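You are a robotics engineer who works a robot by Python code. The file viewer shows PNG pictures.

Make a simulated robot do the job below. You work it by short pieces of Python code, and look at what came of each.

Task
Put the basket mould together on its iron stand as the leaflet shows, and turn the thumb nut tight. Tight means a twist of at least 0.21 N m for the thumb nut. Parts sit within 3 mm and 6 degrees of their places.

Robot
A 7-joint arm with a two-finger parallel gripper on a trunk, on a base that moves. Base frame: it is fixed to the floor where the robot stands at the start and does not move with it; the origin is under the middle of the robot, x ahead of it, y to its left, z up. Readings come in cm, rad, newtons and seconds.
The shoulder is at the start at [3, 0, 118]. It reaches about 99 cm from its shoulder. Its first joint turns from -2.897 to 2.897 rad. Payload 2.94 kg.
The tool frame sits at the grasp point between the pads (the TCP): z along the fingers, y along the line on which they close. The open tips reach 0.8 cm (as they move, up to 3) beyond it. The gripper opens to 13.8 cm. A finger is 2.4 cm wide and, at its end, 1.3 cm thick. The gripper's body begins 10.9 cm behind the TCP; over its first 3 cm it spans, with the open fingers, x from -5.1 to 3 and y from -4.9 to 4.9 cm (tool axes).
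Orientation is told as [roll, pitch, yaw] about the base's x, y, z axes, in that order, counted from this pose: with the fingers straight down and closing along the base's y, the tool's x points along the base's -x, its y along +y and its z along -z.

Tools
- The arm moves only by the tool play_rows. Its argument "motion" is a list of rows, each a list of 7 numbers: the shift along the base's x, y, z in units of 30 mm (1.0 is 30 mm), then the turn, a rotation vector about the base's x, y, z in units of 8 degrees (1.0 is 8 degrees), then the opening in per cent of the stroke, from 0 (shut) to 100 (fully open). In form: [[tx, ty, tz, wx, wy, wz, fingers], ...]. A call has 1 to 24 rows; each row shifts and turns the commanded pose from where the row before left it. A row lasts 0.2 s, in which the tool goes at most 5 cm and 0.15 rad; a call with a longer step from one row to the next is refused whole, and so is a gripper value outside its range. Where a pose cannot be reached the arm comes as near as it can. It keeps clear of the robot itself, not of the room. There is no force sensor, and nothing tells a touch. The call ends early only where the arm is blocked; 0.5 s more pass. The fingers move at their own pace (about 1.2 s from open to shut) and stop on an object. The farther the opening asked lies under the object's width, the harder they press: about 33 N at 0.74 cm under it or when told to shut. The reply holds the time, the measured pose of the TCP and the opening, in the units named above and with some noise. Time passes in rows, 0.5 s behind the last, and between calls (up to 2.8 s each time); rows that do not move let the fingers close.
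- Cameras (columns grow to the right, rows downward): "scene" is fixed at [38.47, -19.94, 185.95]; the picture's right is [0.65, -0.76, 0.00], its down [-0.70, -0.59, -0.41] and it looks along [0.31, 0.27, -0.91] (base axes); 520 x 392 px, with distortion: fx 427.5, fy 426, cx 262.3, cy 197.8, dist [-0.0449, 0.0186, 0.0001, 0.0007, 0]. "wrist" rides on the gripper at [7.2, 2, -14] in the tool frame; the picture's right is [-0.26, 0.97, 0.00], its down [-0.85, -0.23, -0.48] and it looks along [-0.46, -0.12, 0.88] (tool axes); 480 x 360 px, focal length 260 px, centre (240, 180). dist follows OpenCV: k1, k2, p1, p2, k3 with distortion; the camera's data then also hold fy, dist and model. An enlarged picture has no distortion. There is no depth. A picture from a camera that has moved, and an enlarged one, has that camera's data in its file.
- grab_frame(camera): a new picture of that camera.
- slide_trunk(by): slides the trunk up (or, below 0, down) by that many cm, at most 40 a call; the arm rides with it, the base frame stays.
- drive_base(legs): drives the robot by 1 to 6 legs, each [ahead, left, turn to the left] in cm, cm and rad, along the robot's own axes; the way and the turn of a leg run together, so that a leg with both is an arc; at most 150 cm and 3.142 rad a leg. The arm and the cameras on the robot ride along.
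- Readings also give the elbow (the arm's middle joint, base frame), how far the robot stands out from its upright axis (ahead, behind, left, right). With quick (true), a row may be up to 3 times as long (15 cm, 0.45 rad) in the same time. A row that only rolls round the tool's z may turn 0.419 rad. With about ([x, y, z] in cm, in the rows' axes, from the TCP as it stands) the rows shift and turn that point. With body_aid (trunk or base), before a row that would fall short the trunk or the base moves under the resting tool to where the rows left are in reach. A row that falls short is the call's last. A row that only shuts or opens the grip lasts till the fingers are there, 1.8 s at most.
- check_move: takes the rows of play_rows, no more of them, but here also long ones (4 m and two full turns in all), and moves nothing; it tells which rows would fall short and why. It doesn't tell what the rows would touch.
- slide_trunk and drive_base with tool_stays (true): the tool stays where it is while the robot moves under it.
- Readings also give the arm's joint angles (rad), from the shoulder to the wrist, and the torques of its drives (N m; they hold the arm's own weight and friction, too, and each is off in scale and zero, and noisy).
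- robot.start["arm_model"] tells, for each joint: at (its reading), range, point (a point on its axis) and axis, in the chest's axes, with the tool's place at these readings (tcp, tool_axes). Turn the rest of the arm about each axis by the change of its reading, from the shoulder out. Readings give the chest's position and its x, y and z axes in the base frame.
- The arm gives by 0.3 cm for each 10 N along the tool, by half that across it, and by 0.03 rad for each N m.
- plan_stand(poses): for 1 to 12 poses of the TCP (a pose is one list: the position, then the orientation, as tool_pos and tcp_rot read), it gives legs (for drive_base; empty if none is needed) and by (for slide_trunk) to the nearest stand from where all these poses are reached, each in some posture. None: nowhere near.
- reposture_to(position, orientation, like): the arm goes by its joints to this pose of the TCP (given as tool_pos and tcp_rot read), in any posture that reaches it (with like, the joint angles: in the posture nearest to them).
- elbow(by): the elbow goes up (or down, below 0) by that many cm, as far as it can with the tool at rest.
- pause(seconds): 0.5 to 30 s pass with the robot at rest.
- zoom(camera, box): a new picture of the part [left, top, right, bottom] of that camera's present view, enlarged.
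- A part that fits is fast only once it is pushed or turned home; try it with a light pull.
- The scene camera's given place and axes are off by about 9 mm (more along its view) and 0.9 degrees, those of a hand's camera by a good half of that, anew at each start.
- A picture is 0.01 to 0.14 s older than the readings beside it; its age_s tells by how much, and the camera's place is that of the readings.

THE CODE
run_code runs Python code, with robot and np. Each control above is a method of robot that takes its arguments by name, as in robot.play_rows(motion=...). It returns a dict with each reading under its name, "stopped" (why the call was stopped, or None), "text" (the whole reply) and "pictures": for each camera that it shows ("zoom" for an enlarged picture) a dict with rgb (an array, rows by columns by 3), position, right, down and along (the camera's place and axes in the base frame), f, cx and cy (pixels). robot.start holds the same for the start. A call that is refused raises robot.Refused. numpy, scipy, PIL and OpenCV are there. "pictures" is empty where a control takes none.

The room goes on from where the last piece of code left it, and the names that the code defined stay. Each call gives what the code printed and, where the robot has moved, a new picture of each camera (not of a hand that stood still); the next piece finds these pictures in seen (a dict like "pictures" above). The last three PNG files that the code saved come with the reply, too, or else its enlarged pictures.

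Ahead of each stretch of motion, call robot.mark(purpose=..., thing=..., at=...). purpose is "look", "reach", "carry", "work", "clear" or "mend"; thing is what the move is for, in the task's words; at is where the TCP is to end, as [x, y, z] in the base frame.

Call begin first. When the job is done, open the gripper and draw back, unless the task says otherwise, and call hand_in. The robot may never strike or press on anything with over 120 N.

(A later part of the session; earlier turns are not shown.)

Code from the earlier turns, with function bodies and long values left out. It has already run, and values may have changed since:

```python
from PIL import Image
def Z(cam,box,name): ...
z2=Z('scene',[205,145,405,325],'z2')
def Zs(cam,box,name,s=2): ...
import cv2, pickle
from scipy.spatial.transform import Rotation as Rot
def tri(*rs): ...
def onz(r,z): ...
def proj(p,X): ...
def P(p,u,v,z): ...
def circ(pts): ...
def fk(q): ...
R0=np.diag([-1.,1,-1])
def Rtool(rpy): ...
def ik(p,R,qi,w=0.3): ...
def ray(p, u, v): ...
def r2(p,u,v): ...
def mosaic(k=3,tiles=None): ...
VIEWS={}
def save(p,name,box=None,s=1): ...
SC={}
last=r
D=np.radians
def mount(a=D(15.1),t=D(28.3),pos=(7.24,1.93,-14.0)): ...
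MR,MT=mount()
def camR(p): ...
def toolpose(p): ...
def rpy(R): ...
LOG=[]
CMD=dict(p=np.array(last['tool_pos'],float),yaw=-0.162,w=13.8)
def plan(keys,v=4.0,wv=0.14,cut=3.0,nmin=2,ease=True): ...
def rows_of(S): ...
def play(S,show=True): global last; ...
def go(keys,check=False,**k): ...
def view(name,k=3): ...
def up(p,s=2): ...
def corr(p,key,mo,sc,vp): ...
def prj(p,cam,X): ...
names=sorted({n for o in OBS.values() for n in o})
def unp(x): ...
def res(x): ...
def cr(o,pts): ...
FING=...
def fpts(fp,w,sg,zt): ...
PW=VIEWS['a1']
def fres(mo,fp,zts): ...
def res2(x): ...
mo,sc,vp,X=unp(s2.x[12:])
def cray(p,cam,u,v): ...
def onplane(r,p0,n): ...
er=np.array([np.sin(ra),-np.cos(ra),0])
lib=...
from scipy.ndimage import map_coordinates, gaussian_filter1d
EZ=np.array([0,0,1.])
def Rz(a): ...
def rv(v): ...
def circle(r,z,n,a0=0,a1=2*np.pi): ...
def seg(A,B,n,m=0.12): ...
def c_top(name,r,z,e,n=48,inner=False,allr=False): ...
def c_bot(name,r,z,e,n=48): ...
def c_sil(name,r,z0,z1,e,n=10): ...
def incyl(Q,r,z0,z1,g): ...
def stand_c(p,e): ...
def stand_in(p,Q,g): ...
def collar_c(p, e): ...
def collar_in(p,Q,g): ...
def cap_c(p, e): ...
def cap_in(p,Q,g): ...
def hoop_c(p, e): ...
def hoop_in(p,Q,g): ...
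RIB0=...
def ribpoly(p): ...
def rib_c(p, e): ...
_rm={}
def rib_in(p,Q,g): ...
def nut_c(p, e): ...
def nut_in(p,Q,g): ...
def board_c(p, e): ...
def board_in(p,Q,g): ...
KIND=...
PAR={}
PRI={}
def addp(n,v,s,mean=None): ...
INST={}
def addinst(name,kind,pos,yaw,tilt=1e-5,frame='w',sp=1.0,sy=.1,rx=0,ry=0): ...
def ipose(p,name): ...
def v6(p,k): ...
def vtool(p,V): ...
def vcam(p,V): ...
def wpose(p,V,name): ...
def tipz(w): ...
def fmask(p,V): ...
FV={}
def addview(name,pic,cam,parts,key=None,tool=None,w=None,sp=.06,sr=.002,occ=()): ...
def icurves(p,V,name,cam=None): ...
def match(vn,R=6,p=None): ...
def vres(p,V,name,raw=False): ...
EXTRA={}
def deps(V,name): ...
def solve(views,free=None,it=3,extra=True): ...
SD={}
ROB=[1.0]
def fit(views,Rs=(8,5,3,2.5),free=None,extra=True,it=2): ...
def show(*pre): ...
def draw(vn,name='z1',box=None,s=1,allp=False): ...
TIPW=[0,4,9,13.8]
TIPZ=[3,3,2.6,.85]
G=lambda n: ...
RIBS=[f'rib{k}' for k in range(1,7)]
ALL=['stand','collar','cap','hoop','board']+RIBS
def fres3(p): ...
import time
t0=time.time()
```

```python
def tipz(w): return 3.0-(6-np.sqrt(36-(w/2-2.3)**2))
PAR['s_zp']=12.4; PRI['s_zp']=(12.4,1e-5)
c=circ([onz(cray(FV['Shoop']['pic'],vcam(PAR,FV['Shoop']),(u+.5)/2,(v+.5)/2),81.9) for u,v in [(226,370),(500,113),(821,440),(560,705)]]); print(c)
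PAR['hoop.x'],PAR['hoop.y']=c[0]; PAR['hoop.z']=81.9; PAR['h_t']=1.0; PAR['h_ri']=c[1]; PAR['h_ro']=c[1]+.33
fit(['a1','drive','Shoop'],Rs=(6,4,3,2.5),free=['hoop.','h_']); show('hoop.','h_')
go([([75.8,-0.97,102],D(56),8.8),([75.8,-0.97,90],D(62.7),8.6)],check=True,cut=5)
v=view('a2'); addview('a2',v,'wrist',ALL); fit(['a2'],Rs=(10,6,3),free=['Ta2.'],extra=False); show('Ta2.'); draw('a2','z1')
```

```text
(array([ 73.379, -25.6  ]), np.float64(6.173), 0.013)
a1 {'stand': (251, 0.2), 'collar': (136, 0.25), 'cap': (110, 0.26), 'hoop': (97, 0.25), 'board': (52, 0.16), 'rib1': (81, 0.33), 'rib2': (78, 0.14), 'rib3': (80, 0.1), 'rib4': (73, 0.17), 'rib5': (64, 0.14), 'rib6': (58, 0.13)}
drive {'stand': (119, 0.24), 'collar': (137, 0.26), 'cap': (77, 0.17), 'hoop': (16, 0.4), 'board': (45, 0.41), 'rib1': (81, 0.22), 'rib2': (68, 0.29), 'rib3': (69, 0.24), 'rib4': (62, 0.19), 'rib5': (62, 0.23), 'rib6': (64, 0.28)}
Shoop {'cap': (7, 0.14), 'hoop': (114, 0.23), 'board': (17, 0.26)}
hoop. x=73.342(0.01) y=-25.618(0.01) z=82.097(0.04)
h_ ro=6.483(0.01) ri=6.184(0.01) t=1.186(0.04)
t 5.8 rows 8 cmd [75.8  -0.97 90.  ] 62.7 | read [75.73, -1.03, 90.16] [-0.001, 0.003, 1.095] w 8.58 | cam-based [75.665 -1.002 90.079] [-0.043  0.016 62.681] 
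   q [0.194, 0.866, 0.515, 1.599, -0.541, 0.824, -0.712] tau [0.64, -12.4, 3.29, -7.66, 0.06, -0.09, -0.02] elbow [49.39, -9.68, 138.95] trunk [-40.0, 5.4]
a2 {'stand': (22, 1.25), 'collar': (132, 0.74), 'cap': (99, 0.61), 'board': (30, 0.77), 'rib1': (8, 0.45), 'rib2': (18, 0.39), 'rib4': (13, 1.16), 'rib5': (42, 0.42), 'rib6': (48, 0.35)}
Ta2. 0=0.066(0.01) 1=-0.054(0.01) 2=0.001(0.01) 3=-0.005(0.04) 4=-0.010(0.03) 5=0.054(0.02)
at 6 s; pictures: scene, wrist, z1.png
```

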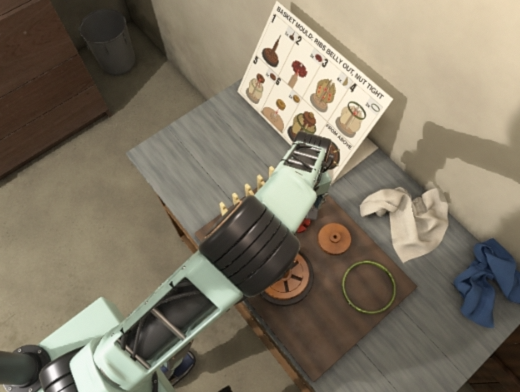

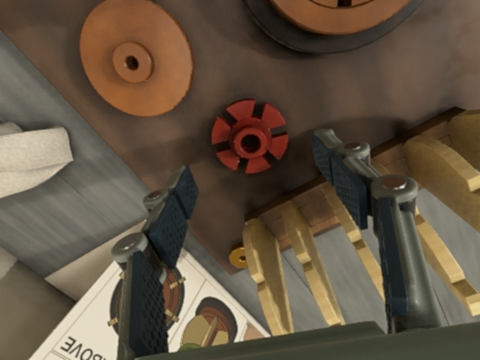

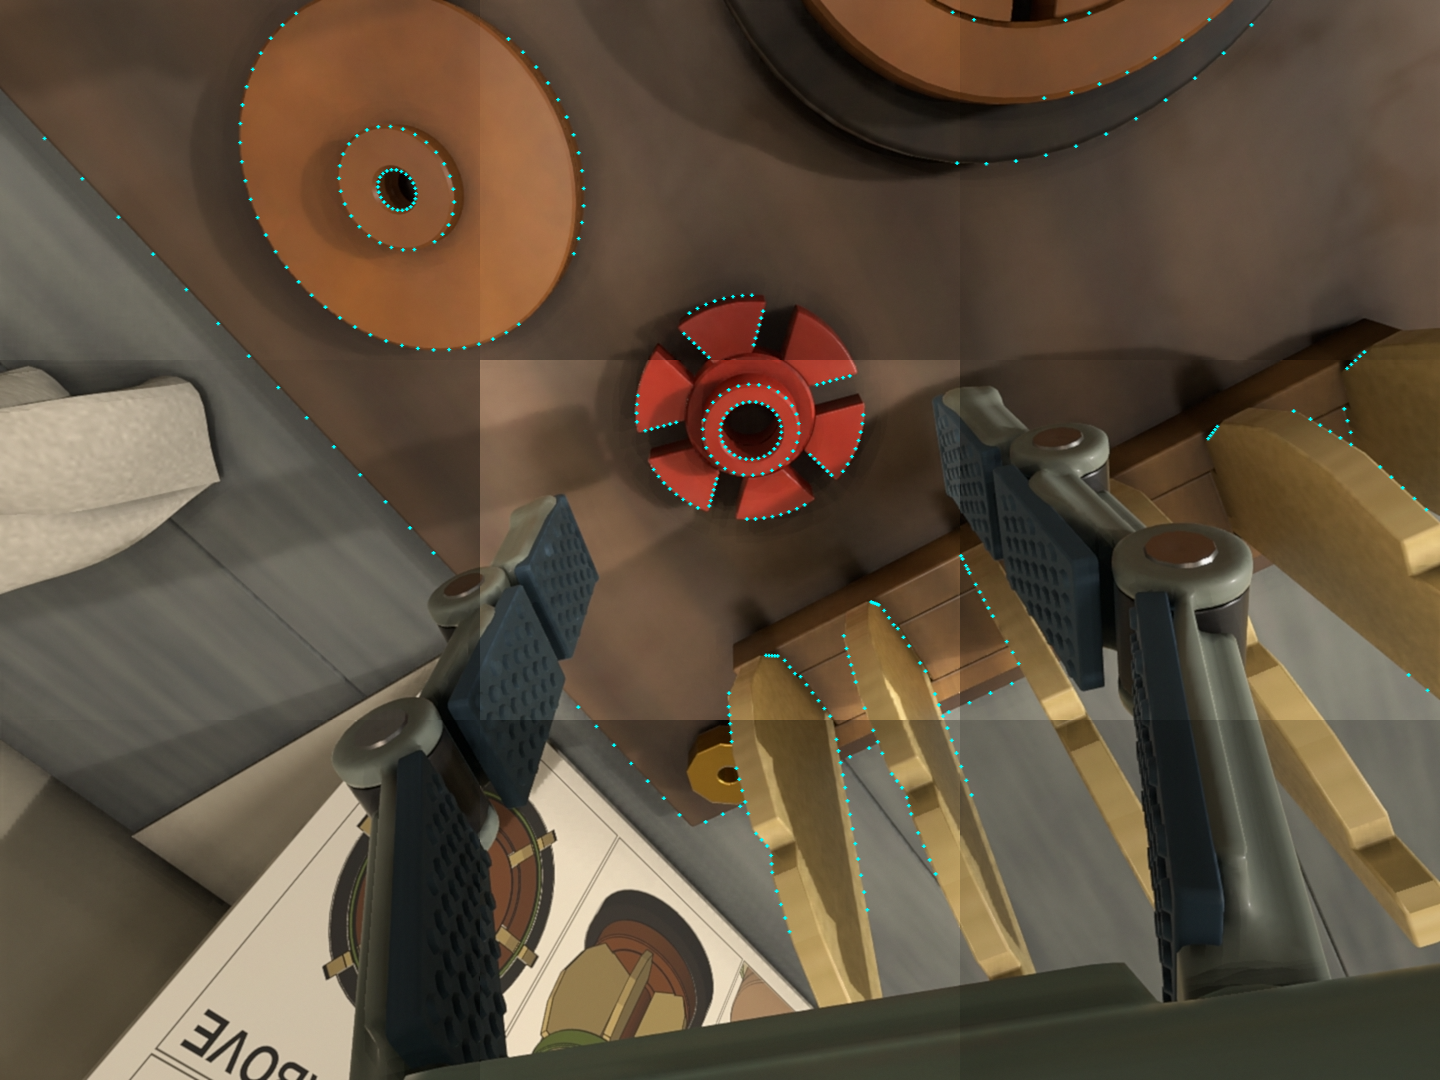

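```python
lib=lib.replace("idx=np.where(ok)[0]; idx=idx[fm","ok&=(V['cam']!='wrist')|((abs((uv[:,0]+240)%480-240)>R+4)&(abs((uv[:,1]+180)%360-180)>R+4))\n        idx=np.where(ok)[0]; idx=idx[fm")
src=lib[lib.index('def match('):lib.index('def vres(')]; exec(src)
fit(list(FV),Rs=(3,2.5)); show('mo.','Ta1.','Ta2.','stand.','collar.','board.','s_','c_','b_t','f_z')
def actual(vn): t,R=vtool(PAR,FV[vn]); return t,np.degrees(rpy(R))
print(actual('a1'),actual('a2'))
CMD['p']=(CMD['p']+(actual('a2')[0]-LOG[1]['cmd'][:3]+actual('a1')[0]-LOG[0]['cmd'][:3])/2); print(CMD)
cp=ipose(PAR,'collar')[0]; zg=PAR['board.z']+.22+tipz(6.8); ya=PAR['collar.a']+D(30); print(cp,zg,np.degrees(ya))
go([([cp[0],cp[1],zg],ya,8.2)],v=2.5)
def grip(w,n=1): return play([np.r_[CMD['p'],CMD['yaw'],w]]*n)
grip(5.8)
v=view('g1'); save(v,'z1')
```

```text
start {'stand': (43, 0.18), 'collar': (125, 0.18), 'cap': (91, 0.17), 'board': (31, 0.71), 'rib1': (72, 0.19), 'rib2': (62, 0.19), 'rib3': (62, 0.23), 'rib4': (42, 0.24), 'rib5': (24, 0.27), 'rib6': (12, 0.74)}
drive {'stand': (119, 0.27), 'collar': (137, 0.22), 'cap': (60, 0.21), 'hoop': (14, 0.34), 'board': (42, 0.44), 'rib1': (81, 0.2), 'rib2': (68, 0.28), 'rib3': (69, 0.24), 'rib4': (56, 0.16), 'rib5': (58, 0.25), 'rib6': (61, 0.28)}
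a1 {'stand': (238, 0.23), 'collar': (134, 0.2), 'cap': (98, 0.29), 'hoop': (90, 0.23), 'board': (50, 0.18), 'rib1': (73, 0.28), 'rib2': (70, 0.18), 'rib3': (63, 0.1), 'rib4': (71, 0.15), 'rib5': (62, 0.15), 'rib6': (57, 0.12)}
Sstand {'stand': (294, 0.3), 'cap': (15, 0.13)}
Scollar {'stand': (78, 0.2), 'collar': (136, 0.24), 'cap': (109, 0.26), 'board': (9, 0.34), 'rib4': (7, 0.13), 'rib5': (18, 0.23)}
Shoop {'cap': (7, 0.15), 'hoop': (112, 0.22), 'board': (17, 0.39)}
SribA {'collar': (56, 0.37), 'board': (14, 0.13), 'rib1': (81, 0.22), 'rib2': (80, 0.16), 'rib3': (81, 0.16), 'rib4': (69, 0.17), 'rib5': (51, 0.16), 'rib6': (17, 0.2)}
SribB {'collar': (25, 0.44), 'board': (20, 0.1), 'rib2': (1, 0.22), 'rib3': (41, 0.12), 'rib4': (81, 0.18), 'rib5': (80, 0.19), 'rib6': (75, 0.18)}
a2 {'stand': (21, 0.68), 'collar': (131, 0.44), 'cap': (98, 0.51), 'board': (28, 0.51), 'rib1': (6, 0.19), 'rib2': (18, 0.14), 'rib4': (10, 0.94), 'rib5': (38, 0.38), 'rib6': (45, 0.32)}
mo. 0=0.599(0.03) 1=-0.557(0.02) 2=-0.078(0.12) 3=0.237(0.05) 4=-0.310(0.06) 5=0.624(0.05)
Ta1. 0=0.009(0.03) 1=-0.028(0.03) 2=-0.080(0.03) 3=-0.057(0.05) 4=-0.070(0.06) 5=-0.004(0.05)
Ta2. 0=0.025(0.04) 1=-0.024(0.04) 2=0.002(0.04) 3=0.030(0.07) 4=-0.042(0.06) 5=0.045(0.06)
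stand. x=61.853(0.05) y=-7.651(0.04) z=84.062(0.12) a=-10.241(0.08)
collar. x=75.731(0.05) y=-0.938(0.04) z=81.937(0.12) a=32.758(0.09)
board. x=55.595(0.04) y=17.518(0.04) z=80.922(0.12) a=-10.304(0.07)
s_ rw=6.156(0.01) ri=7.473(0.02) zi=-1.661(0.04) rg=4.725(0.01) rh=1.905(0.01) sw=0.440(0.00) rp=1.297(0.01) zs=9.749(0.04) rs=0.396(0.00) zt=15.892(0.04) rq=0.788(0.01) rt=0.303(0.01)
c_ sw=0.458(0.00) r=3.389(0.01) t=0.977(0.02) rh=0.862(0.01) zb=1.089(0.02) rb=1.389(0.01)
b_t =0.773(0.01)
f_z 13.8=0.884(0.11) 9.0=2.592(0.11)
(array([ 66.906,   4.926, 108.046]), array([-0.269,  0.047, 27.833])) (array([75.69 , -1.025, 90.082]), array([-0.067, -0.03 , 62.726]))
{'p': array([75.698, -1.034, 90.064]), 'yaw': np.float64(1.0943214410004447), 'w': np.float64(8.6)}
[75.731 -0.938 81.937] 84.04035904269782 62.75817445555593
t 7.2 rows 4 cmd [75.731 -0.938 84.04 ] 62.76 | read [75.71, -0.84, 84.15] [0.001, 0.001, 1.095] w 8.25 | cam-based [75.765 -0.973 84.075] [ 0.051  0.025 62.568] 
   q [0.152, 0.977, 0.457, 1.578, -0.583, 0.73, -0.682] tau [0.59, -12.95, 3.08, -6.87, 0.0, -0.08, 0.01] elbow [51.82, -9.38, 135.72] trunk [-40.0, 5.4]
t 8.4 rows 1 cmd [75.731 -0.938 84.04 ] 62.76 | read [75.81, -0.83, 84.29] [0.001, 0.001, 1.095] w 6.28 | cam-based [75.79  -0.902 84.063] [-0.025  0.058 62.648] 
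   q [0.152, 0.976, 0.457, 1.578, -0.583, 0.73, -0.682] tau [0.45, -12.65, 3.17, -7.41, 0.03, 0.03, -0.08] elbow [51.77, -9.11, 135.73] trunk [-40.0, 5.4]
at 8 s; pictures: scene, wrist, z1.png
```

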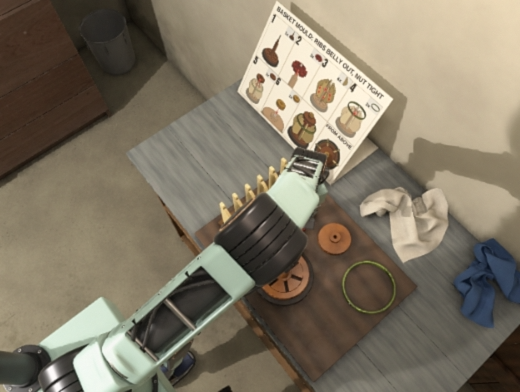

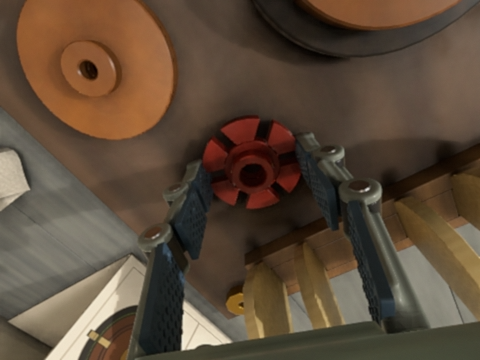

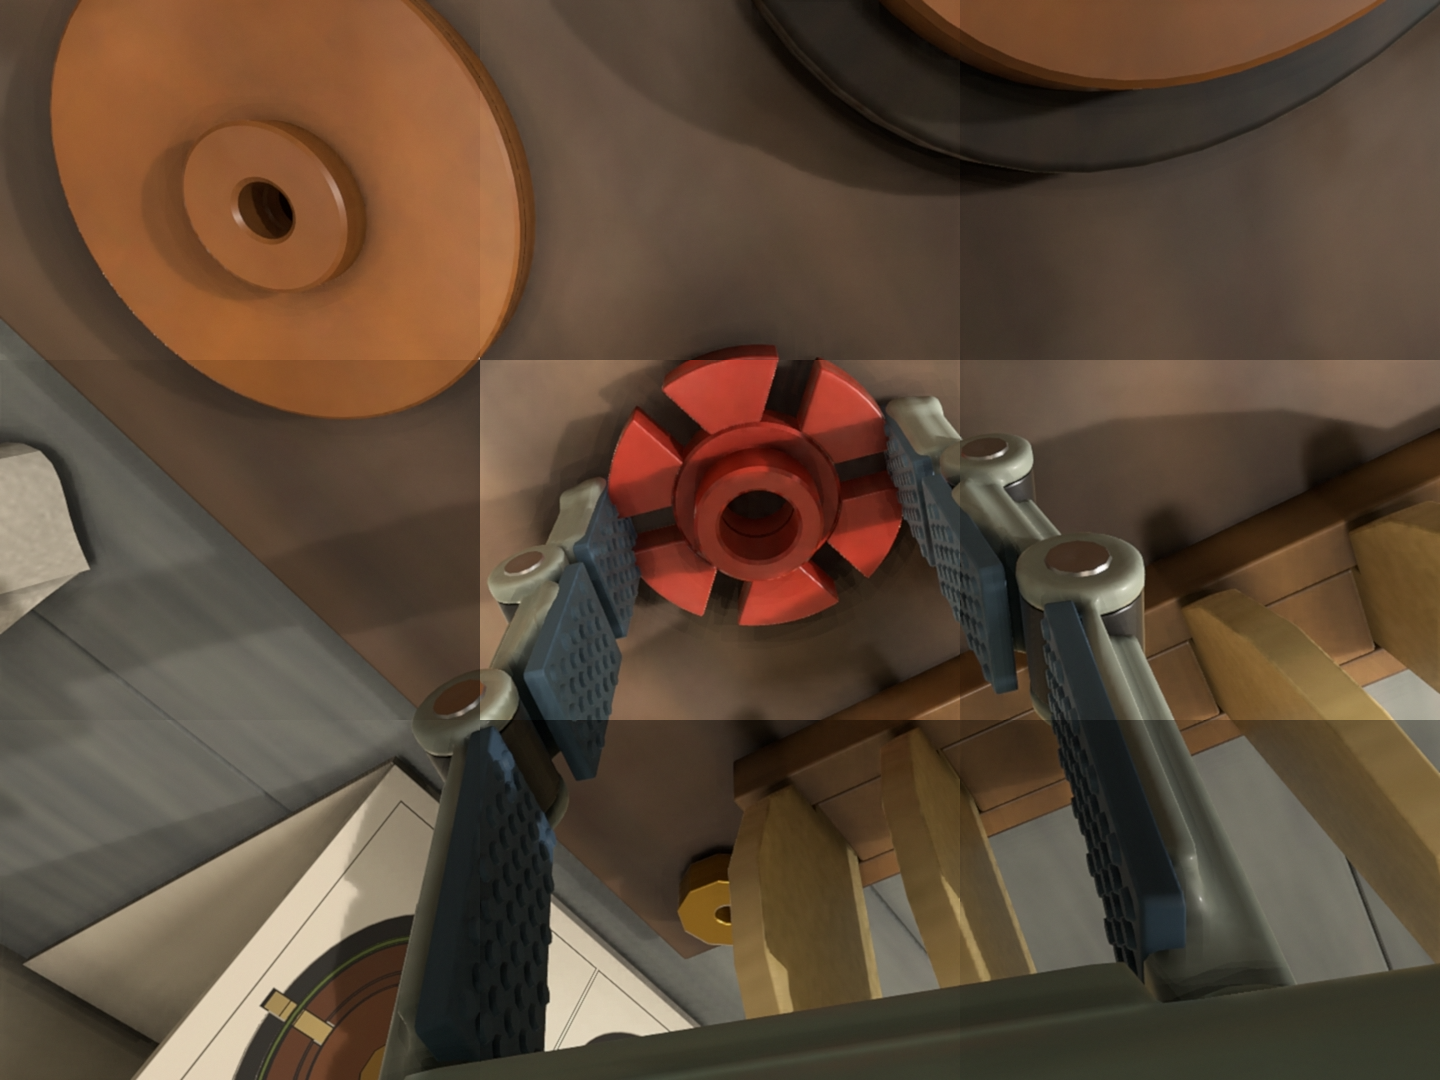

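```python
sp=ipose(PAR,'stand')[0]; ya=PAR['stand.a']+D(90)
robot.mark(purpose='carry',thing='red slotted collar',at=[float(sp[0]),float(sp[1]),96.9])
go([([cp[0],cp[1],104.5],D(66),5.8),([sp[0],sp[1],104.8],ya,5.8)],check=True,cut=7)
v=view('c1')
addinst('hcollar','collar',[0,0,PAR['collar.z']-84.06],D(90),tilt=D(1.5),frame='t',sp=.3)
addview('c1',v,'wrist',['stand','hcollar','cap','hoop','board']+RIBS)
fit(['c1'],Rs=(10,6,3,2.5),free=['Tc1.','hcollar.'],extra=False); show('Tc1.','hcollar.'); draw('c1','z1')
print(actual('c1')); t,R=wpose(PAR,FV['c1'],'hcollar'); print('collar rel stand',t-sp,np.degrees(Rot.from_matrix(R).as_euler('xyz')))
```

```text
t 11.0 rows 10 cmd [ 61.853  -7.651 104.8  ] 79.76 | read [61.91, -7.66, 104.95] [0.0, 0.003, 1.389] w 6.28 | cam-based [ 62.052  -7.635 105.003] [-0.046 -0.009 79.47 ] 
   q [0.674, 0.332, 0.784, 2.021, -0.3, 0.902, -1.281] tau [0.89, -6.18, 2.06, -9.75, 0.1, 0.03, -0.13] elbow [32.59, -9.85, 151.12] trunk [-40.0, 5.4]
c1 {'stand': (185, 0.33), 'hcollar': (116, 0.4), 'cap': (96, 0.2), 'hoop': (60, 0.23), 'board': (48, 0.49), 'rib1': (59, 0.77), 'rib2': (61, 0.29), 'rib3': (67, 0.21), 'rib4': (70, 0.12), 'rib5': (13, 0.17)}
Tc1. 0=-0.112(0.01) 1=0.058(0.01) 2=-0.182(0.01) 3=-0.080(0.04) 4=0.061(0.04) 5=0.265(0.02)
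hcollar. x=-0.060(0.01) y=0.020(0.00) z=-2.084(0.03) a=90.134(0.09) rx=-0.755(0.24) ry=0.331(0.22)
(array([ 61.94 ,  -7.577, 104.821]), array([-0.001,  0.081, 79.735]))
collar rel stand [ 0.056  0.015 18.675] [ -0.675   0.332 169.867]
at 11 s; pictures: scene, wrist, z1.png
```

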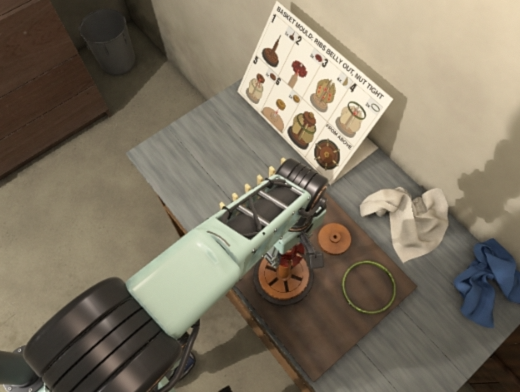

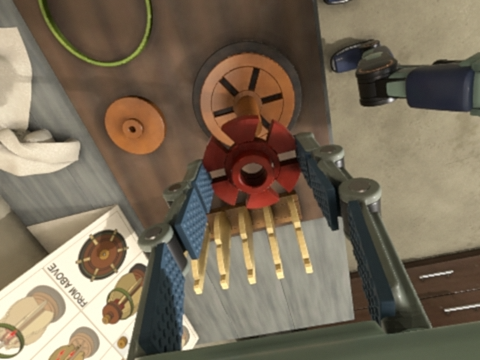

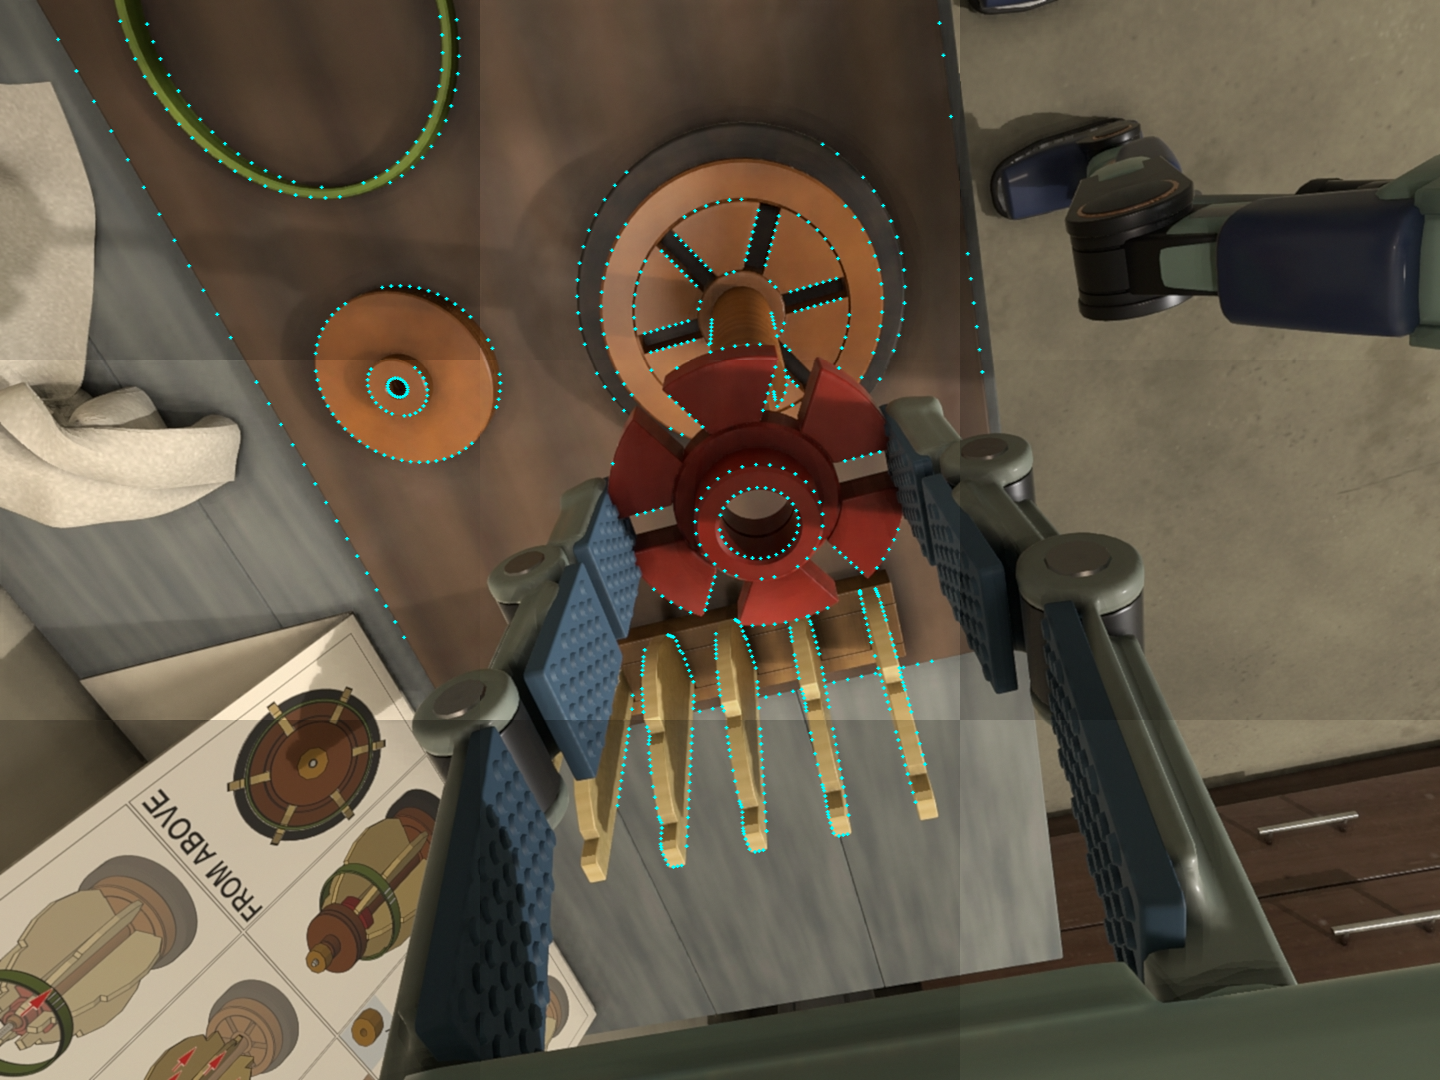

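```python
def besttool(v):
    t,R=toolpose(v); e=rpy(R); ec=np.array([0,0,CMD['yaw']]); er_=np.array(last['tcp_rot'])
    for q in (e,er_): q[2]=ec[2]+(q[2]-ec[2]+np.pi)%(2*np.pi)-np.pi
    return .5*CMD['p']+.25*t+.25*np.array(last['tool_pos']),Rtool(.5*ec+.25*e+.25*er_)
def look(name,parts,free=(),Rs=(8,5,3,2.5),occ=(),sp=.08,sr=.003,d=True,box=None,s=1):
    v=view(name); addview(name,v,'wrist',parts,tool=besttool(v),occ=occ,sp=sp,sr=sr)
    fit([name],Rs=Rs,free=[f'T{name}.']+[f+'.' for f in free],extra=False); show(*[f+'.' for f in free])
    t,e=actual(name); print('tool',t,e,'minus cmd',t-CMD['p'],round((e[2]-np.degrees(CMD['yaw'])+180)%360-180,2))
    if d: draw(name,'z1',box,s)
def rel(vn,part):
    t,R=wpose(PAR,FV[vn],part); return t-ipose(PAR,'stand')[0],np.degrees(Rot.from_matrix(R).as_euler('xyz'))
tgt=CMD['p']-[.05,.015,0]; tgt[2]=99.9; ya=CMD['yaw']-D(.1)
go([(tgt,ya,5.8)],v=2)
look('c2',['stand','hcollar','cap','hoop','board']+RIBS,['hcollar'],box=(480,100,1080,700),s=2); print(rel('c2','hcollar'))
```

```text
t 12.2 rows 4 cmd [61.803 -7.666 99.9  ] 79.66 | read [61.78, -7.47, 100.07] [0.0, 0.003, 1.389] w 6.28 | cam-based [ 61.98   -7.717 100.053] [-0.139 -0.063 79.614] 
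   q [0.609, 0.422, 0.719, 2.07, -0.394, 0.785, -1.201] tau [0.43, -7.83, 1.79, -7.97, 0.01, -0.15, 0.02] elbow [35.09, -11.26, 149.88] trunk [-40.0, 5.4]
c2 {'stand': (170, 0.43), 'hcollar': (110, 0.35), 'cap': (104, 0.25), 'hoop': (56, 0.3), 'board': (41, 0.4), 'rib1': (42, 0.85), 'rib2': (67, 0.34), 'rib3': (64, 0.17), 'rib4': (52, 0.17), 'rib5': (6, 0.12)}
hcollar. x=-0.071(0.01) y=0.018(0.00) z=-2.071(0.03) a=90.103(0.09) rx=-0.604(0.24) ry=0.331(0.22)
tool [61.873 -7.605 99.929] [-0.07  -0.066 79.705] minus cmd [0.07  0.061 0.029] 0.05
(array([-0.008, -0.019, 13.797]), array([ -0.67 ,   0.401, 169.805]))
at 12 s; pictures: scene, wrist, z1.png
```

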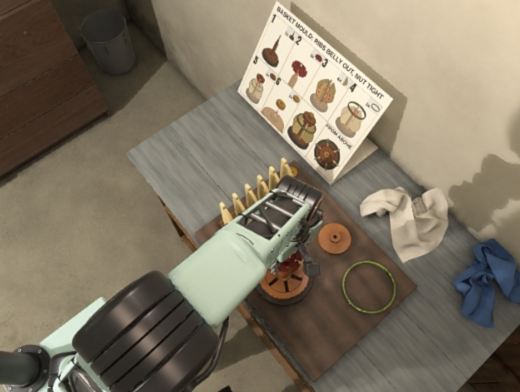

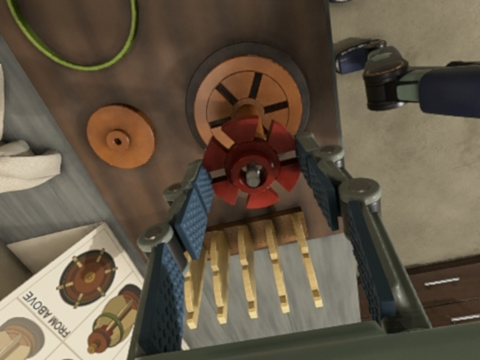

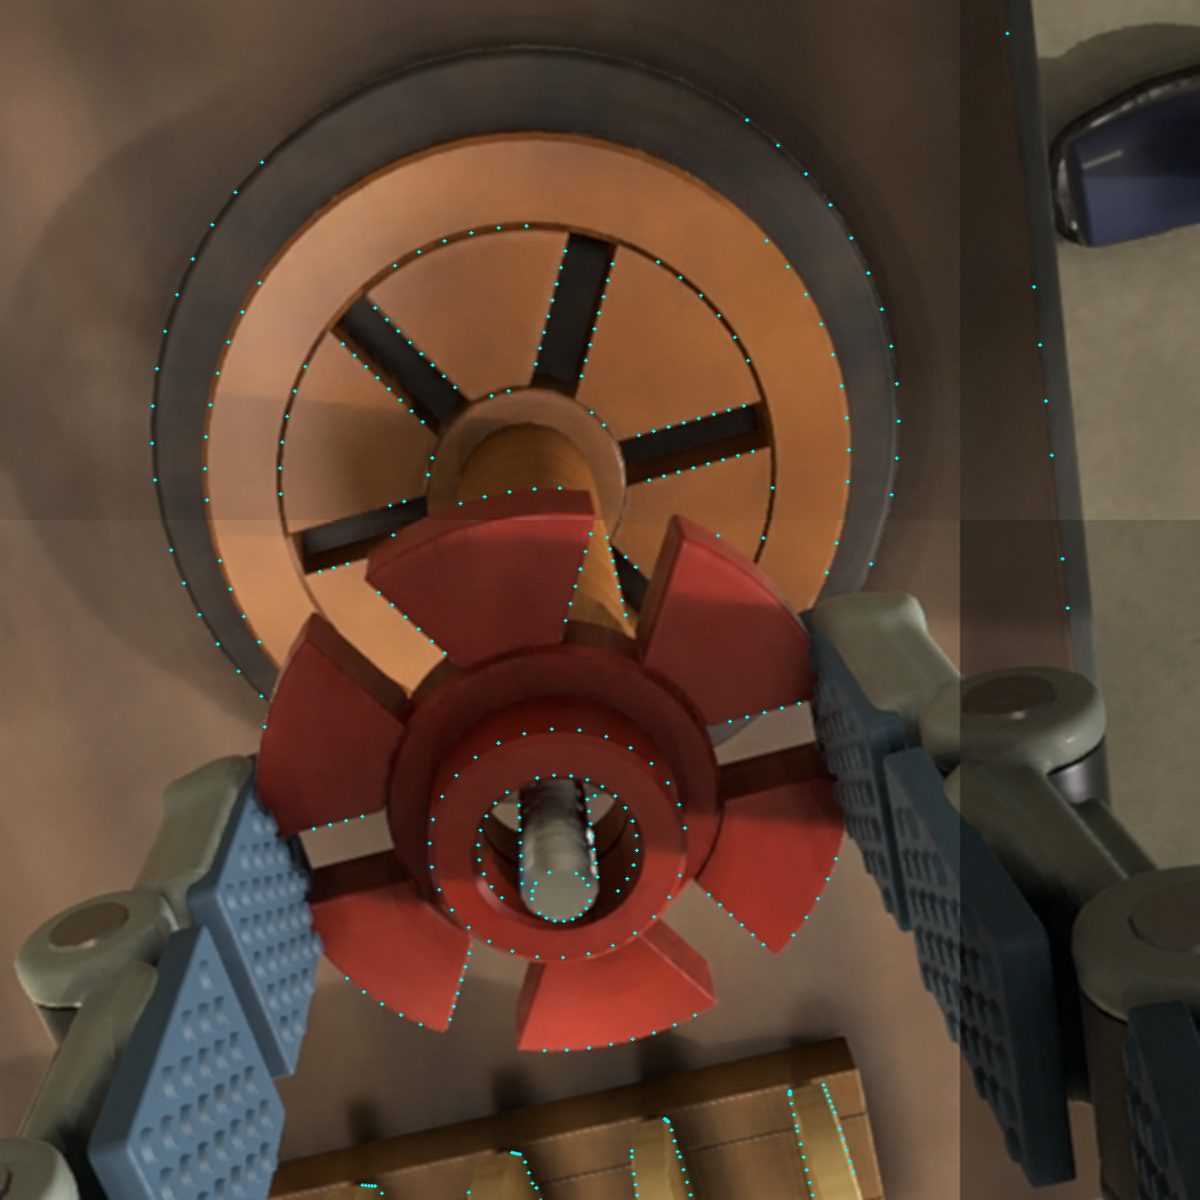

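```python
tgt=CMD['p']+[.005,.015,0]; tgt[2]=96.68
go([(tgt,CMD['yaw'],5.8)],v=1.0)
look('c3',['stand','hcollar','cap','hoop','board']+RIBS,['hcollar'],box=(480,100,1080,700),s=2); print(rel('c3','hcollar'))
```

```text
t 13.3 rows 5 cmd [61.808 -7.651 96.68 ] 79.66 | read [61.75, -7.5, 96.94] [0.0, 0.003, 1.389] w 6.28 | cam-based [61.871 -7.741 96.822] [-0.064  0.003 79.595] 
   q [0.56, 0.485, 0.665, 2.091, -0.461, 0.712, -1.147] tau [0.04, -6.92, 2.14, -6.92, 0.04, 0.03, 0.02] elbow [37.29, -11.87, 148.32] trunk [-40.0, 5.4]
c3 {'stand': (172, 0.34), 'hcollar': (93, 0.43), 'cap': (100, 0.36), 'hoop': (49, 0.33), 'board': (36, 0.47), 'rib1': (26, 0.86), 'rib2': (51, 0.37), 'rib3': (45, 0.17), 'rib4': (34, 0.27), 'rib5': (1, 0.66)}
hcollar. x=-0.103(0.02) y=0.016(0.00) z=-2.014(0.04) a=89.974(0.09) rx=0.179(0.26) ry=0.143(0.21)
tool [61.827 -7.581 96.784] [-0.048 -0.035 79.695] minus cmd [0.019 0.07  0.104] 0.04
(array([-0.058, -0.028, 10.708]), array([  0.145,   0.191, 169.669]))
at 13 s; pictures: scene, wrist, z1.png
```

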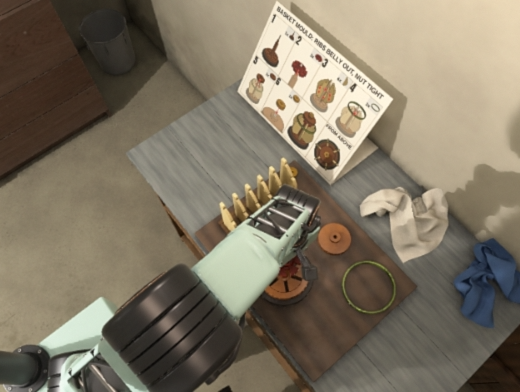

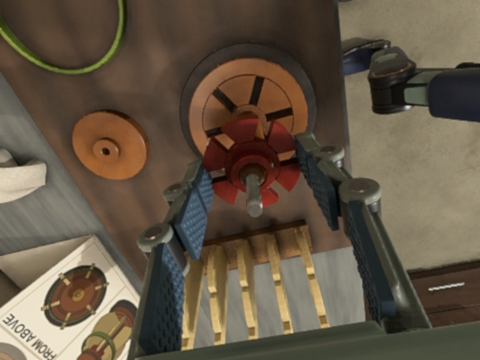

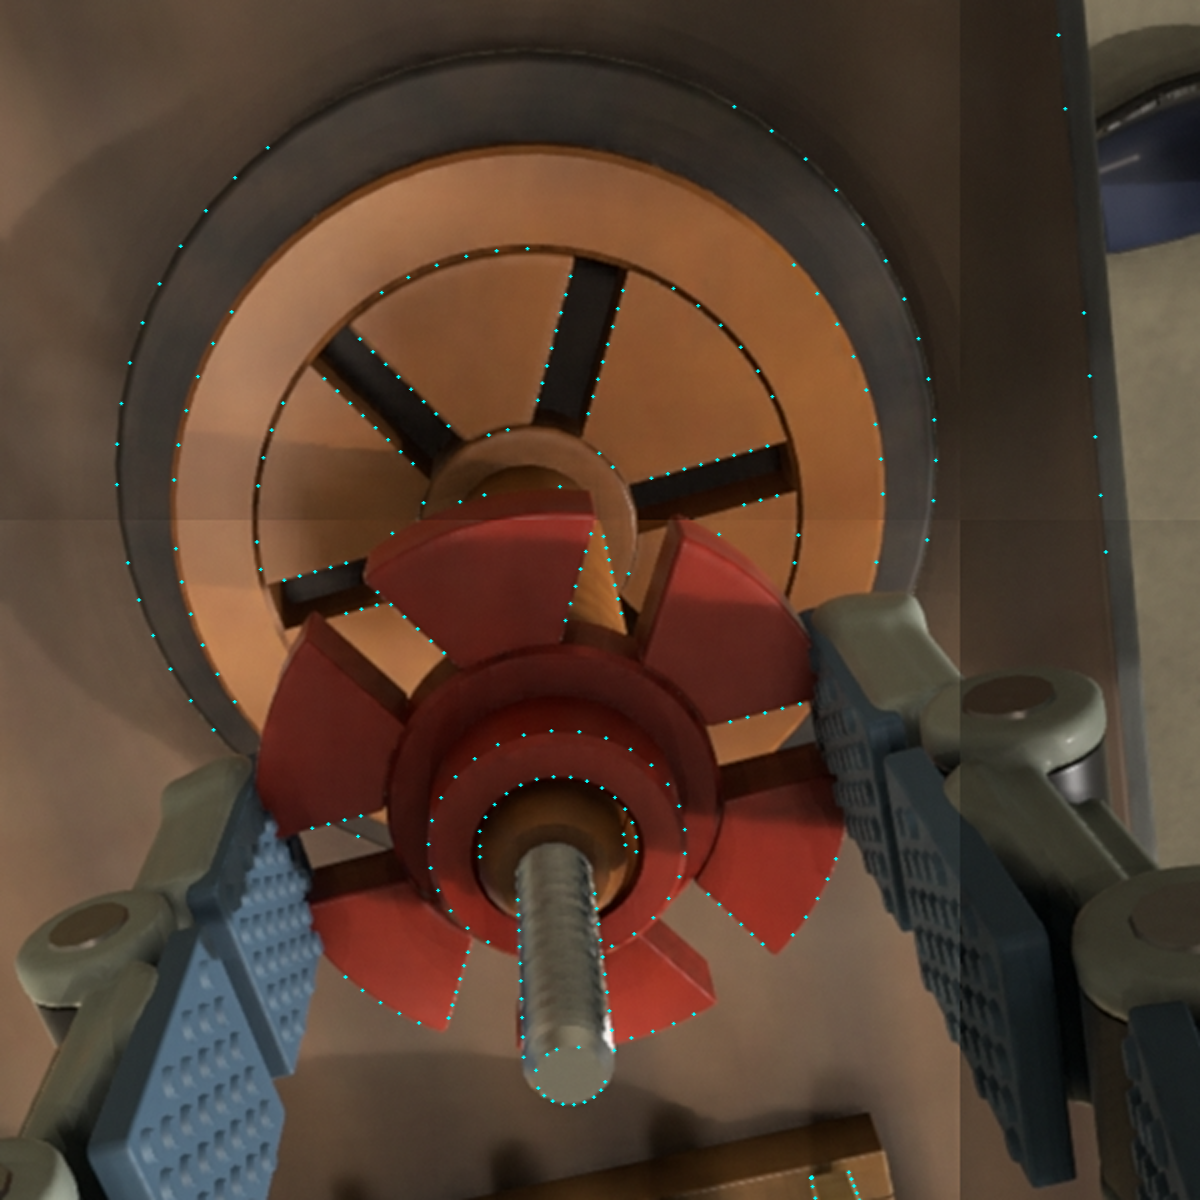

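```python
fit([v for v in FV if v!='c3'],Rs=(2.5,)); show('mo.','stand.','board.',*[r+'.' for r in RIBS],'s_','c_','b_t','f_z')
for n in ('a1','a2','c1','c2'): print(n,actual(n))
print(ribpoly(PAR).T)
# slot floor depth from the c3 view
V=FV['c3']; cam=vcam(PAR,V); sp=ipose(PAR,'stand')[0]
save(V['pic'],'z1',(590,180,900,440),4)
```

```text
start {'stand': (43, 0.18), 'collar': (125, 0.24), 'cap': (91, 0.16), 'board': (31, 0.6), 'rib1': (72, 0.18), 'rib2': (62, 0.19), 'rib3': (62, 0.22), 'rib4': (42, 0.2), 'rib5': (24, 0.26), 'rib6': (11, 0.72)}
drive {'stand': (119, 0.23), 'collar': (137, 0.25), 'cap': (60, 0.18), 'hoop': (14, 0.34), 'board': (42, 0.38), 'rib1': (81, 0.22), 'rib2': (68, 0.3), 'rib3': (69, 0.23), 'rib4': (56, 0.18), 'rib5': (57, 0.25), 'rib6': (61, 0.27)}
a1 {'stand': (238, 0.22), 'collar': (134, 0.25), 'cap': (98, 0.26), 'hoop': (90, 0.22), 'board': (50, 0.21), 'rib1': (73, 0.2), 'rib2': (71, 0.17), 'rib3': (63, 0.12), 'rib4': (71, 0.17), 'rib5': (62, 0.16), 'rib6': (57, 0.14)}
Sstand {'stand': (294, 0.3), 'cap': (15, 0.12)}
Scollar {'stand': (78, 0.2), 'collar': (136, 0.2), 'cap': (109, 0.26), 'board': (9, 0.45), 'rib4': (7, 0.11), 'rib5': (18, 0.21)}
Shoop {'cap': (7, 0.13), 'hoop': (112, 0.2), 'board': (17, 0.55)}
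SribA {'collar': (56, 0.46), 'board': (14, 0.23), 'rib1': (81, 0.15), 'rib2': (80, 0.25), 'rib3': (81, 0.23), 'rib4': (69, 0.17), 'rib5': (51, 0.14), 'rib6': (17, 0.23)}
SribB {'collar': (25, 0.43), 'board': (20, 0.2), 'rib2': (1, 0.35), 'rib3': (41, 0.14), 'rib4': (81, 0.15), 'rib5': (79, 0.18), 'rib6': (74, 0.16)}
a2 {'stand': (21, 0.73), 'collar': (131, 0.46), 'cap': (98, 0.5), 'board': (28, 0.35), 'rib1': (6, 0.43), 'rib2': (18, 0.12), 'rib4': (10, 1.01), 'rib5': (38, 0.37), 'rib6': (45, 0.31)}
c1 {'stand': (183, 0.28), 'hcollar': (116, 0.47), 'cap': (96, 0.17), 'hoop': (60, 0.2), 'board': (48, 0.35), 'rib1': (59, 0.56), 'rib2': (61, 0.26), 'rib3': (67, 0.22), 'rib4': (70, 0.12), 'rib5': (13, 0.19)}
c2 {'stand': (170, 0.35), 'hcollar': (112, 0.39), 'cap': (104, 0.25), 'hoop': (56, 0.24), 'board': (41, 0.27), 'rib1': (42, 0.55), 'rib2': (67, 0.27), 'rib3': (64, 0.23), 'rib4': (52, 0.19), 'rib5': (6, 0.11)}
mo. 0=0.588(0.03) 1=-0.568(0.02) 2=-0.059(0.11) 3=0.218(0.04) 4=-0.303(0.05) 5=0.598(0.05)
stand. x=61.877(0.03) y=-7.664(0.03) z=84.062(0.11) a=-10.276(0.07)
board. x=55.611(0.04) y=17.521(0.04) z=80.910(0.11) a=-10.322(0.06)
rib1. x=62.865(0.03) y=12.976(0.03) z=94.962(0.11) a=-100.267(0.09) rx=-0.043(0.04) ry=-0.057(0.07)
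rib2. x=66.602(0.03) y=12.295(0.03) z=94.968(0.11) a=-100.134(0.09) rx=0.012(0.04) ry=-0.056(0.07)
rib3. x=70.352(0.03) y=11.617(0.03) z=94.967(0.11) a=-100.182(0.10) rx=-0.021(0.05) ry=-0.056(0.07)
rib4. x=74.102(0.04) y=10.936(0.03) z=94.957(0.11) a=-100.296(0.11) rx=0.070(0.05) ry=-0.055(0.07)
rib5. x=77.844(0.04) y=10.257(0.03) z=94.961(0.11) a=-100.263(0.11) rx=0.072(0.05) ry=-0.030(0.07)
rib6. x=81.597(0.04) y=9.581(0.04) z=94.956(0.11) a=-100.278(0.14) rx=0.051(0.06) ry=-0.043(0.07)
s_ rw=6.163(0.01) ri=7.486(0.01) zi=-1.681(0.04) rg=4.730(0.01) rh=1.905(0.01) sw=0.438(0.00) rp=1.303(0.01) zs=9.730(0.04) rs=0.397(0.00) zt=15.916(0.03) rq=0.789(0.01) rt=0.304(0.01)
c_ sw=0.460(0.00) r=3.390(0.01) t=0.976(0.02) rh=0.862(0.01) zb=1.123(0.02) rb=1.388(0.01)
b_t =0.782(0.00)
f_z 13.8=0.889(0.10) 9.0=2.592(0.10)
a1 (array([ 66.923,   4.908, 108.092]), array([-0.268,  0.037, 27.801]))
a2 (array([75.716, -1.045, 90.11 ]), array([-0.085, -0.022, 62.69 ]))
c1 (array([ 61.957,  -7.606, 104.859]), array([-0.024,  0.063, 79.695]))
c2 (array([61.893, -7.626, 99.968]), array([-0.085, -0.062, 79.66 ]))
[[  0.      1.132   1.372   1.333   1.978   3.138   3.979   3.97    4.877   5.763   5.976   5.155   3.769   2.584   2.584   0.   ]
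 [  0.      0.     -0.298  -1.328  -1.309  -2.391  -3.68   -4.535  -4.527  -6.378  -8.546 -10.825 -12.377 -12.351 -12.698 -12.698]]
at 13 s; pictures: z1.png
```

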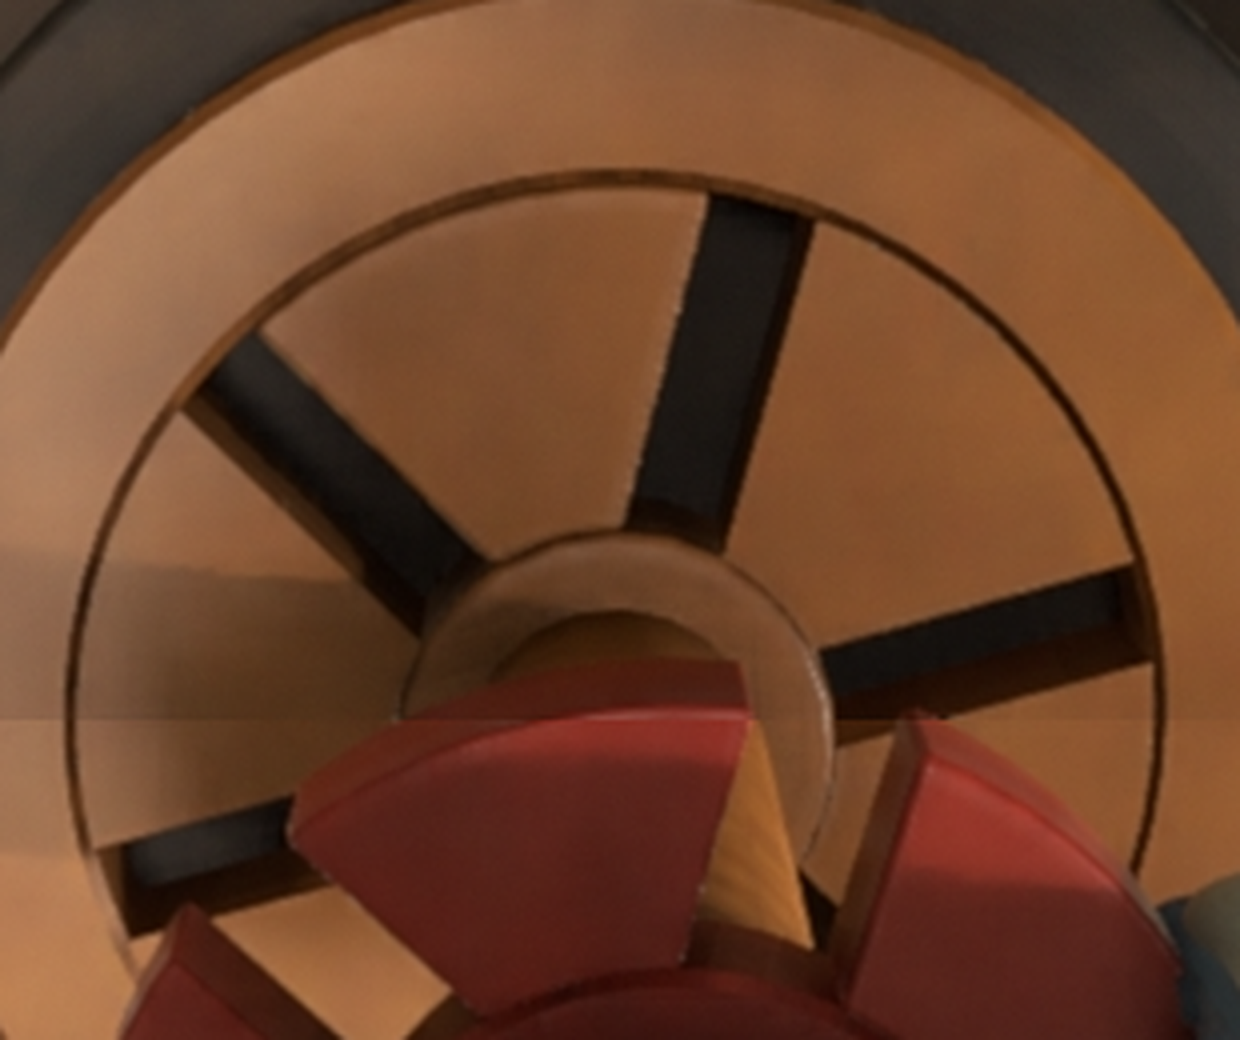

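```python
PAR['b_h']=-14.05; PRI['b_h']=(-14.05,1e-5); _rm.clear()
KIND['rack']=(None,lambda p,Q,g:(Q[...,0]>-1-g)&(Q[...,0]<3.9+g)&(Q[...,1]>-2-g)&(Q[...,1]<21+g)&(Q[...,2]<g),'zz_')
addinst('rack','rack',[PAR['rib1.x'],PAR['rib1.y'],82.35],D(-100.27),sp=1e-5,sy=1e-5)
addinst('scollar','collar',sp+[0,0,10.71],PAR['stand.a'],sp=.1,sy=D(3))
for v in FV.values(): v['occ']=['rack']
rib_in(PAR,np.zeros((1,3)),0)
def sd_cyl(Q,c,r,z0,z1):
    a=np.hypot(Q[:,0]-c[0],Q[:,1]-c[1])-r; b=np.maximum(z0-Q[:,2],Q[:,2]-z1)
    return np.where((a>0)&(b>0),np.hypot(a,b),np.maximum(a,b))
def sd_rib(Q,name):
    t,R=ipose(PAR,name); q=(Q-t)@R
    i=((1-q[:,2])*50); j=((q[:,0]+1)*50); ic=np.clip(i,0,799); jc=np.clip(j,0,449)
    a=np.hypot(np.maximum(_rm['d'][ic.astype(int),jc.astype(int)],0)+abs(j-jc)/50,abs(i-ic)/50); b=np.maximum(abs(q[:,1])-.39,0)
    return np.hypot(a,b)
def hand_pts(w):
    zt=tipz(w); P=[]
    prof=[(0,0),(1.3,0),(1.3,1),(1.4,2),(2.1,2.9),(2.45,3.7),(2.2,4.5),(2.2,6),(2.9,7.5),(2.9,9),(0,2),(0,4),(0,6),(0,7.5)]
    for s in (1,-1):
        for x in (-1.33,0,1.33):
            P+=[(x,s*(w/2+y),zt-z) for y,z in prof]
    P+=[(x,y,-10.9) for x in (-5.1,-2.5,0,3) for y in (-4.9,-2.5,0,2.5,4.9)]+[(7.5+a,1.5+b,-13) for a in (-2,2) for b in (-2.5,2.5)]
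    return np.array(P)@R0.T   # z up, x along the yaw direction
def rib_pts():
    V=ribpoly(PAR); P=[]
    for i in range(len(V)):
        A,B=V[i],V[(i+1)%len(V)]; n=max(1,int(np.linalg.norm(B-A)/.5))
        for s in np.arange(n)/n:
            q=A+(B-A)*s; P+=[(q[0],-.39,q[1]),(q[0],.39,q[1])]
    return np.array(P)
INRACK=list(RIBS); PLACED=[]
def clear(S,held=None,skip=(),sub=4):
    S=np.vstack([np.r_[CMD['p'],CMD['yaw'],CMD['w']],S]); out=[]
    for i in range(1,len(S)):
        best=(99,'')
        for f in np.arange(1,sub+1)/sub:
            s=S[i-1]+(S[i]-S[i-1])*f; P=hand_pts(max(s[4],.8))
            if held is not None: P=np.vstack([P,held])
            Q=P@Rz(s[3]).T+s[:3]; c=ipose(PAR,'stand')[0]; d={}
            d['base']=min(sd_cyl(Q,c,6.2,80,c[2]).min(),sd_cyl(Q,c,7.5,80,82.6).min()); d['post']=min(sd_cyl(Q,c,1.4,80,96.4).min(),sd_cyl(Q,c,.4,80,100).min()); d['collar']=sd_cyl(Q,c,3.4,93.8,94.8).min()
            d['cap']=sd_cyl(Q,ipose(PAR,'cap')[0],4.2,80,83.3).min(); d['board']=Q[:,2].min()-80.9
            t,R=ipose(PAR,'rack'); q=(Q-t)@R; d['rack']=np.linalg.norm(np.maximum(np.c_[abs(q[:,0]-1.45)-2.45,abs(q[:,1]-9.5)-11.5,q[:,2]],0),axis=1).min()
            for r_ in INRACK+PLACED: d[r_]=sd_rib(Q,r_).min()
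            for k in skip: d.pop(k,None)
            k=min(d,key=d.get); best=min(best,(round(float(d[k]),1),k))
        out.append(best)
    return out
UG,VG=2.9,4.3     # finger centre out from the spine, tip depth under the rib's top
def ribgrasp(name,rev=False):
    t,R=ipose(PAR,name); a=PAR[name+'.a']; return t+R@[UG,0,0]+[0,0,-VG+tipz(.6)],(a if rev else a+np.pi)
g,ya=ribgrasp('rib1'); print(g,np.degrees(ya))
sv=dict(CMD); CMD['w']=8.2
keys=[(np.r_[CMD['p'][:2],105.0],CMD['yaw'],8.2),(np.r_[g[:2]+[0,-9],104.8],ya,4.5),(np.r_[g[:2],103],ya,2.1),(g,ya,2.1)]
S=plan(keys,cut=3.0,v=3.5); print(np.c_[S[:,:3],S[:,4]]); print(clear(S)); CMD.update(sv)
```

```text
[62.348 10.123 93.322] 79.7333215679271
[[ 61.808  -7.651  98.279   8.2  ]
 [ 61.808  -7.651 101.478   8.2  ]
 [ 61.866  -6.706 104.399   7.802]
 [ 62.056  -3.622 104.908   6.501]
 [ 62.241  -0.431 104.805   5.182]
 [ 62.338   2.745 104.449   4.091]
 [ 62.348   5.886 103.847   3.23 ]
 [ 62.348   8.898 102.867   2.427]
 [ 62.348  10.121 100.039   2.1  ]
 [ 62.348  10.123  96.84    2.1  ]
 [ 62.348  10.123  94.442   2.1  ]
 [ 62.348  10.123  93.322   2.1  ]]
[(0.6, 'collar'), (1.7, 'collar'), (3.5, 'post'), (3.5, 'post'), (4.3, 'post'), (6.6, 'post'), (6.5, 'rib2'), (4.5, 'rib1'), (1.8, 'rib1'), (0.7, 'rib1'), (0.3, 'rib2'), (0.2, 'rib2')]
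at 13 s; pictures: none, as the robot has not moved
```

```python
UG,VG=2.9,4.0
robot.mark(purpose='clear',thing='red slotted collar',at=[float(CMD['p'][0]),float(CMD['p'][1]),104.5])
grip(8.2)
g,ya=ribgrasp('rib1')
robot.mark(purpose='reach',thing='rib 1',at=[float(x) for x in g])
go([(np.r_[CMD['p'][:2],105.0],CMD['yaw'],8.2),(np.r_[g[:2]+[0,-8],104.5],ya,3.5),(np.r_[g[:2],102.5],ya,1.8),(np.r_[g[:2],98.6],ya,1.8)],cut=3.0,v=3.8)
look('r1h',['stand','scollar','cap','board']+RIBS,['scollar'],occ=['rack']); print(rel('r1h','scollar'))
```

```text
t 14.1 rows 1 cmd [61.808 -7.651 96.68 ] 79.66 | read [61.8, -7.61, 96.8] [0.0, 0.003, 1.389] w 8.21 | cam-based [61.943 -7.54  96.858] [-0.12  -0.027 79.536] 
   q [0.559, 0.487, 0.663, 2.093, -0.463, 0.71, -1.145] tau [0.61, -8.33, 2.23, -7.78, 0.09, -0.02, -0.03] elbow [37.29, -11.87, 148.32] trunk [-40.0, 5.4]
t 16.4 rows 9 cmd [62.348 10.123 98.6  ] 79.73 | read [62.33, 10.18, 98.79] [-0.001, 0.0, 1.389] w 1.79 | cam-based [62.331 10.068 98.71 ] [-0.167 -0.114 79.514] 
   q [0.169, 0.489, 0.717, 2.033, -0.454, 0.78, -0.73] tau [1.05, -8.34, 2.95, -7.47, 0.11, -0.1, -0.1] elbow [40.18, -5.25, 148.54] trunk [-40.0, 5.4]
r1h {'stand': (6, 0.12), 'cap': (11, 0.46), 'board': (23, 0.34), 'rib1': (73, 0.28), 'rib2': (40, 0.2), 'rib3': (44, 0.24), 'rib4': (63, 0.18), 'rib5': (56, 0.18), 'rib6': (49, 0.26)}
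scollar. x=61.877(0.00) y=-7.664(0.00) z=94.772(0.00) a=-10.276(0.00)
tool [62.327 10.226 98.633] [-0.078 -0.104 79.584] minus cmd [-0.021  0.104  0.033] -0.15
(array([ 0.  ,  0.  , 10.71]), array([  0.   ,   0.   , -10.276]))
at 16 s; pictures: scene, wrist, z1.png
```

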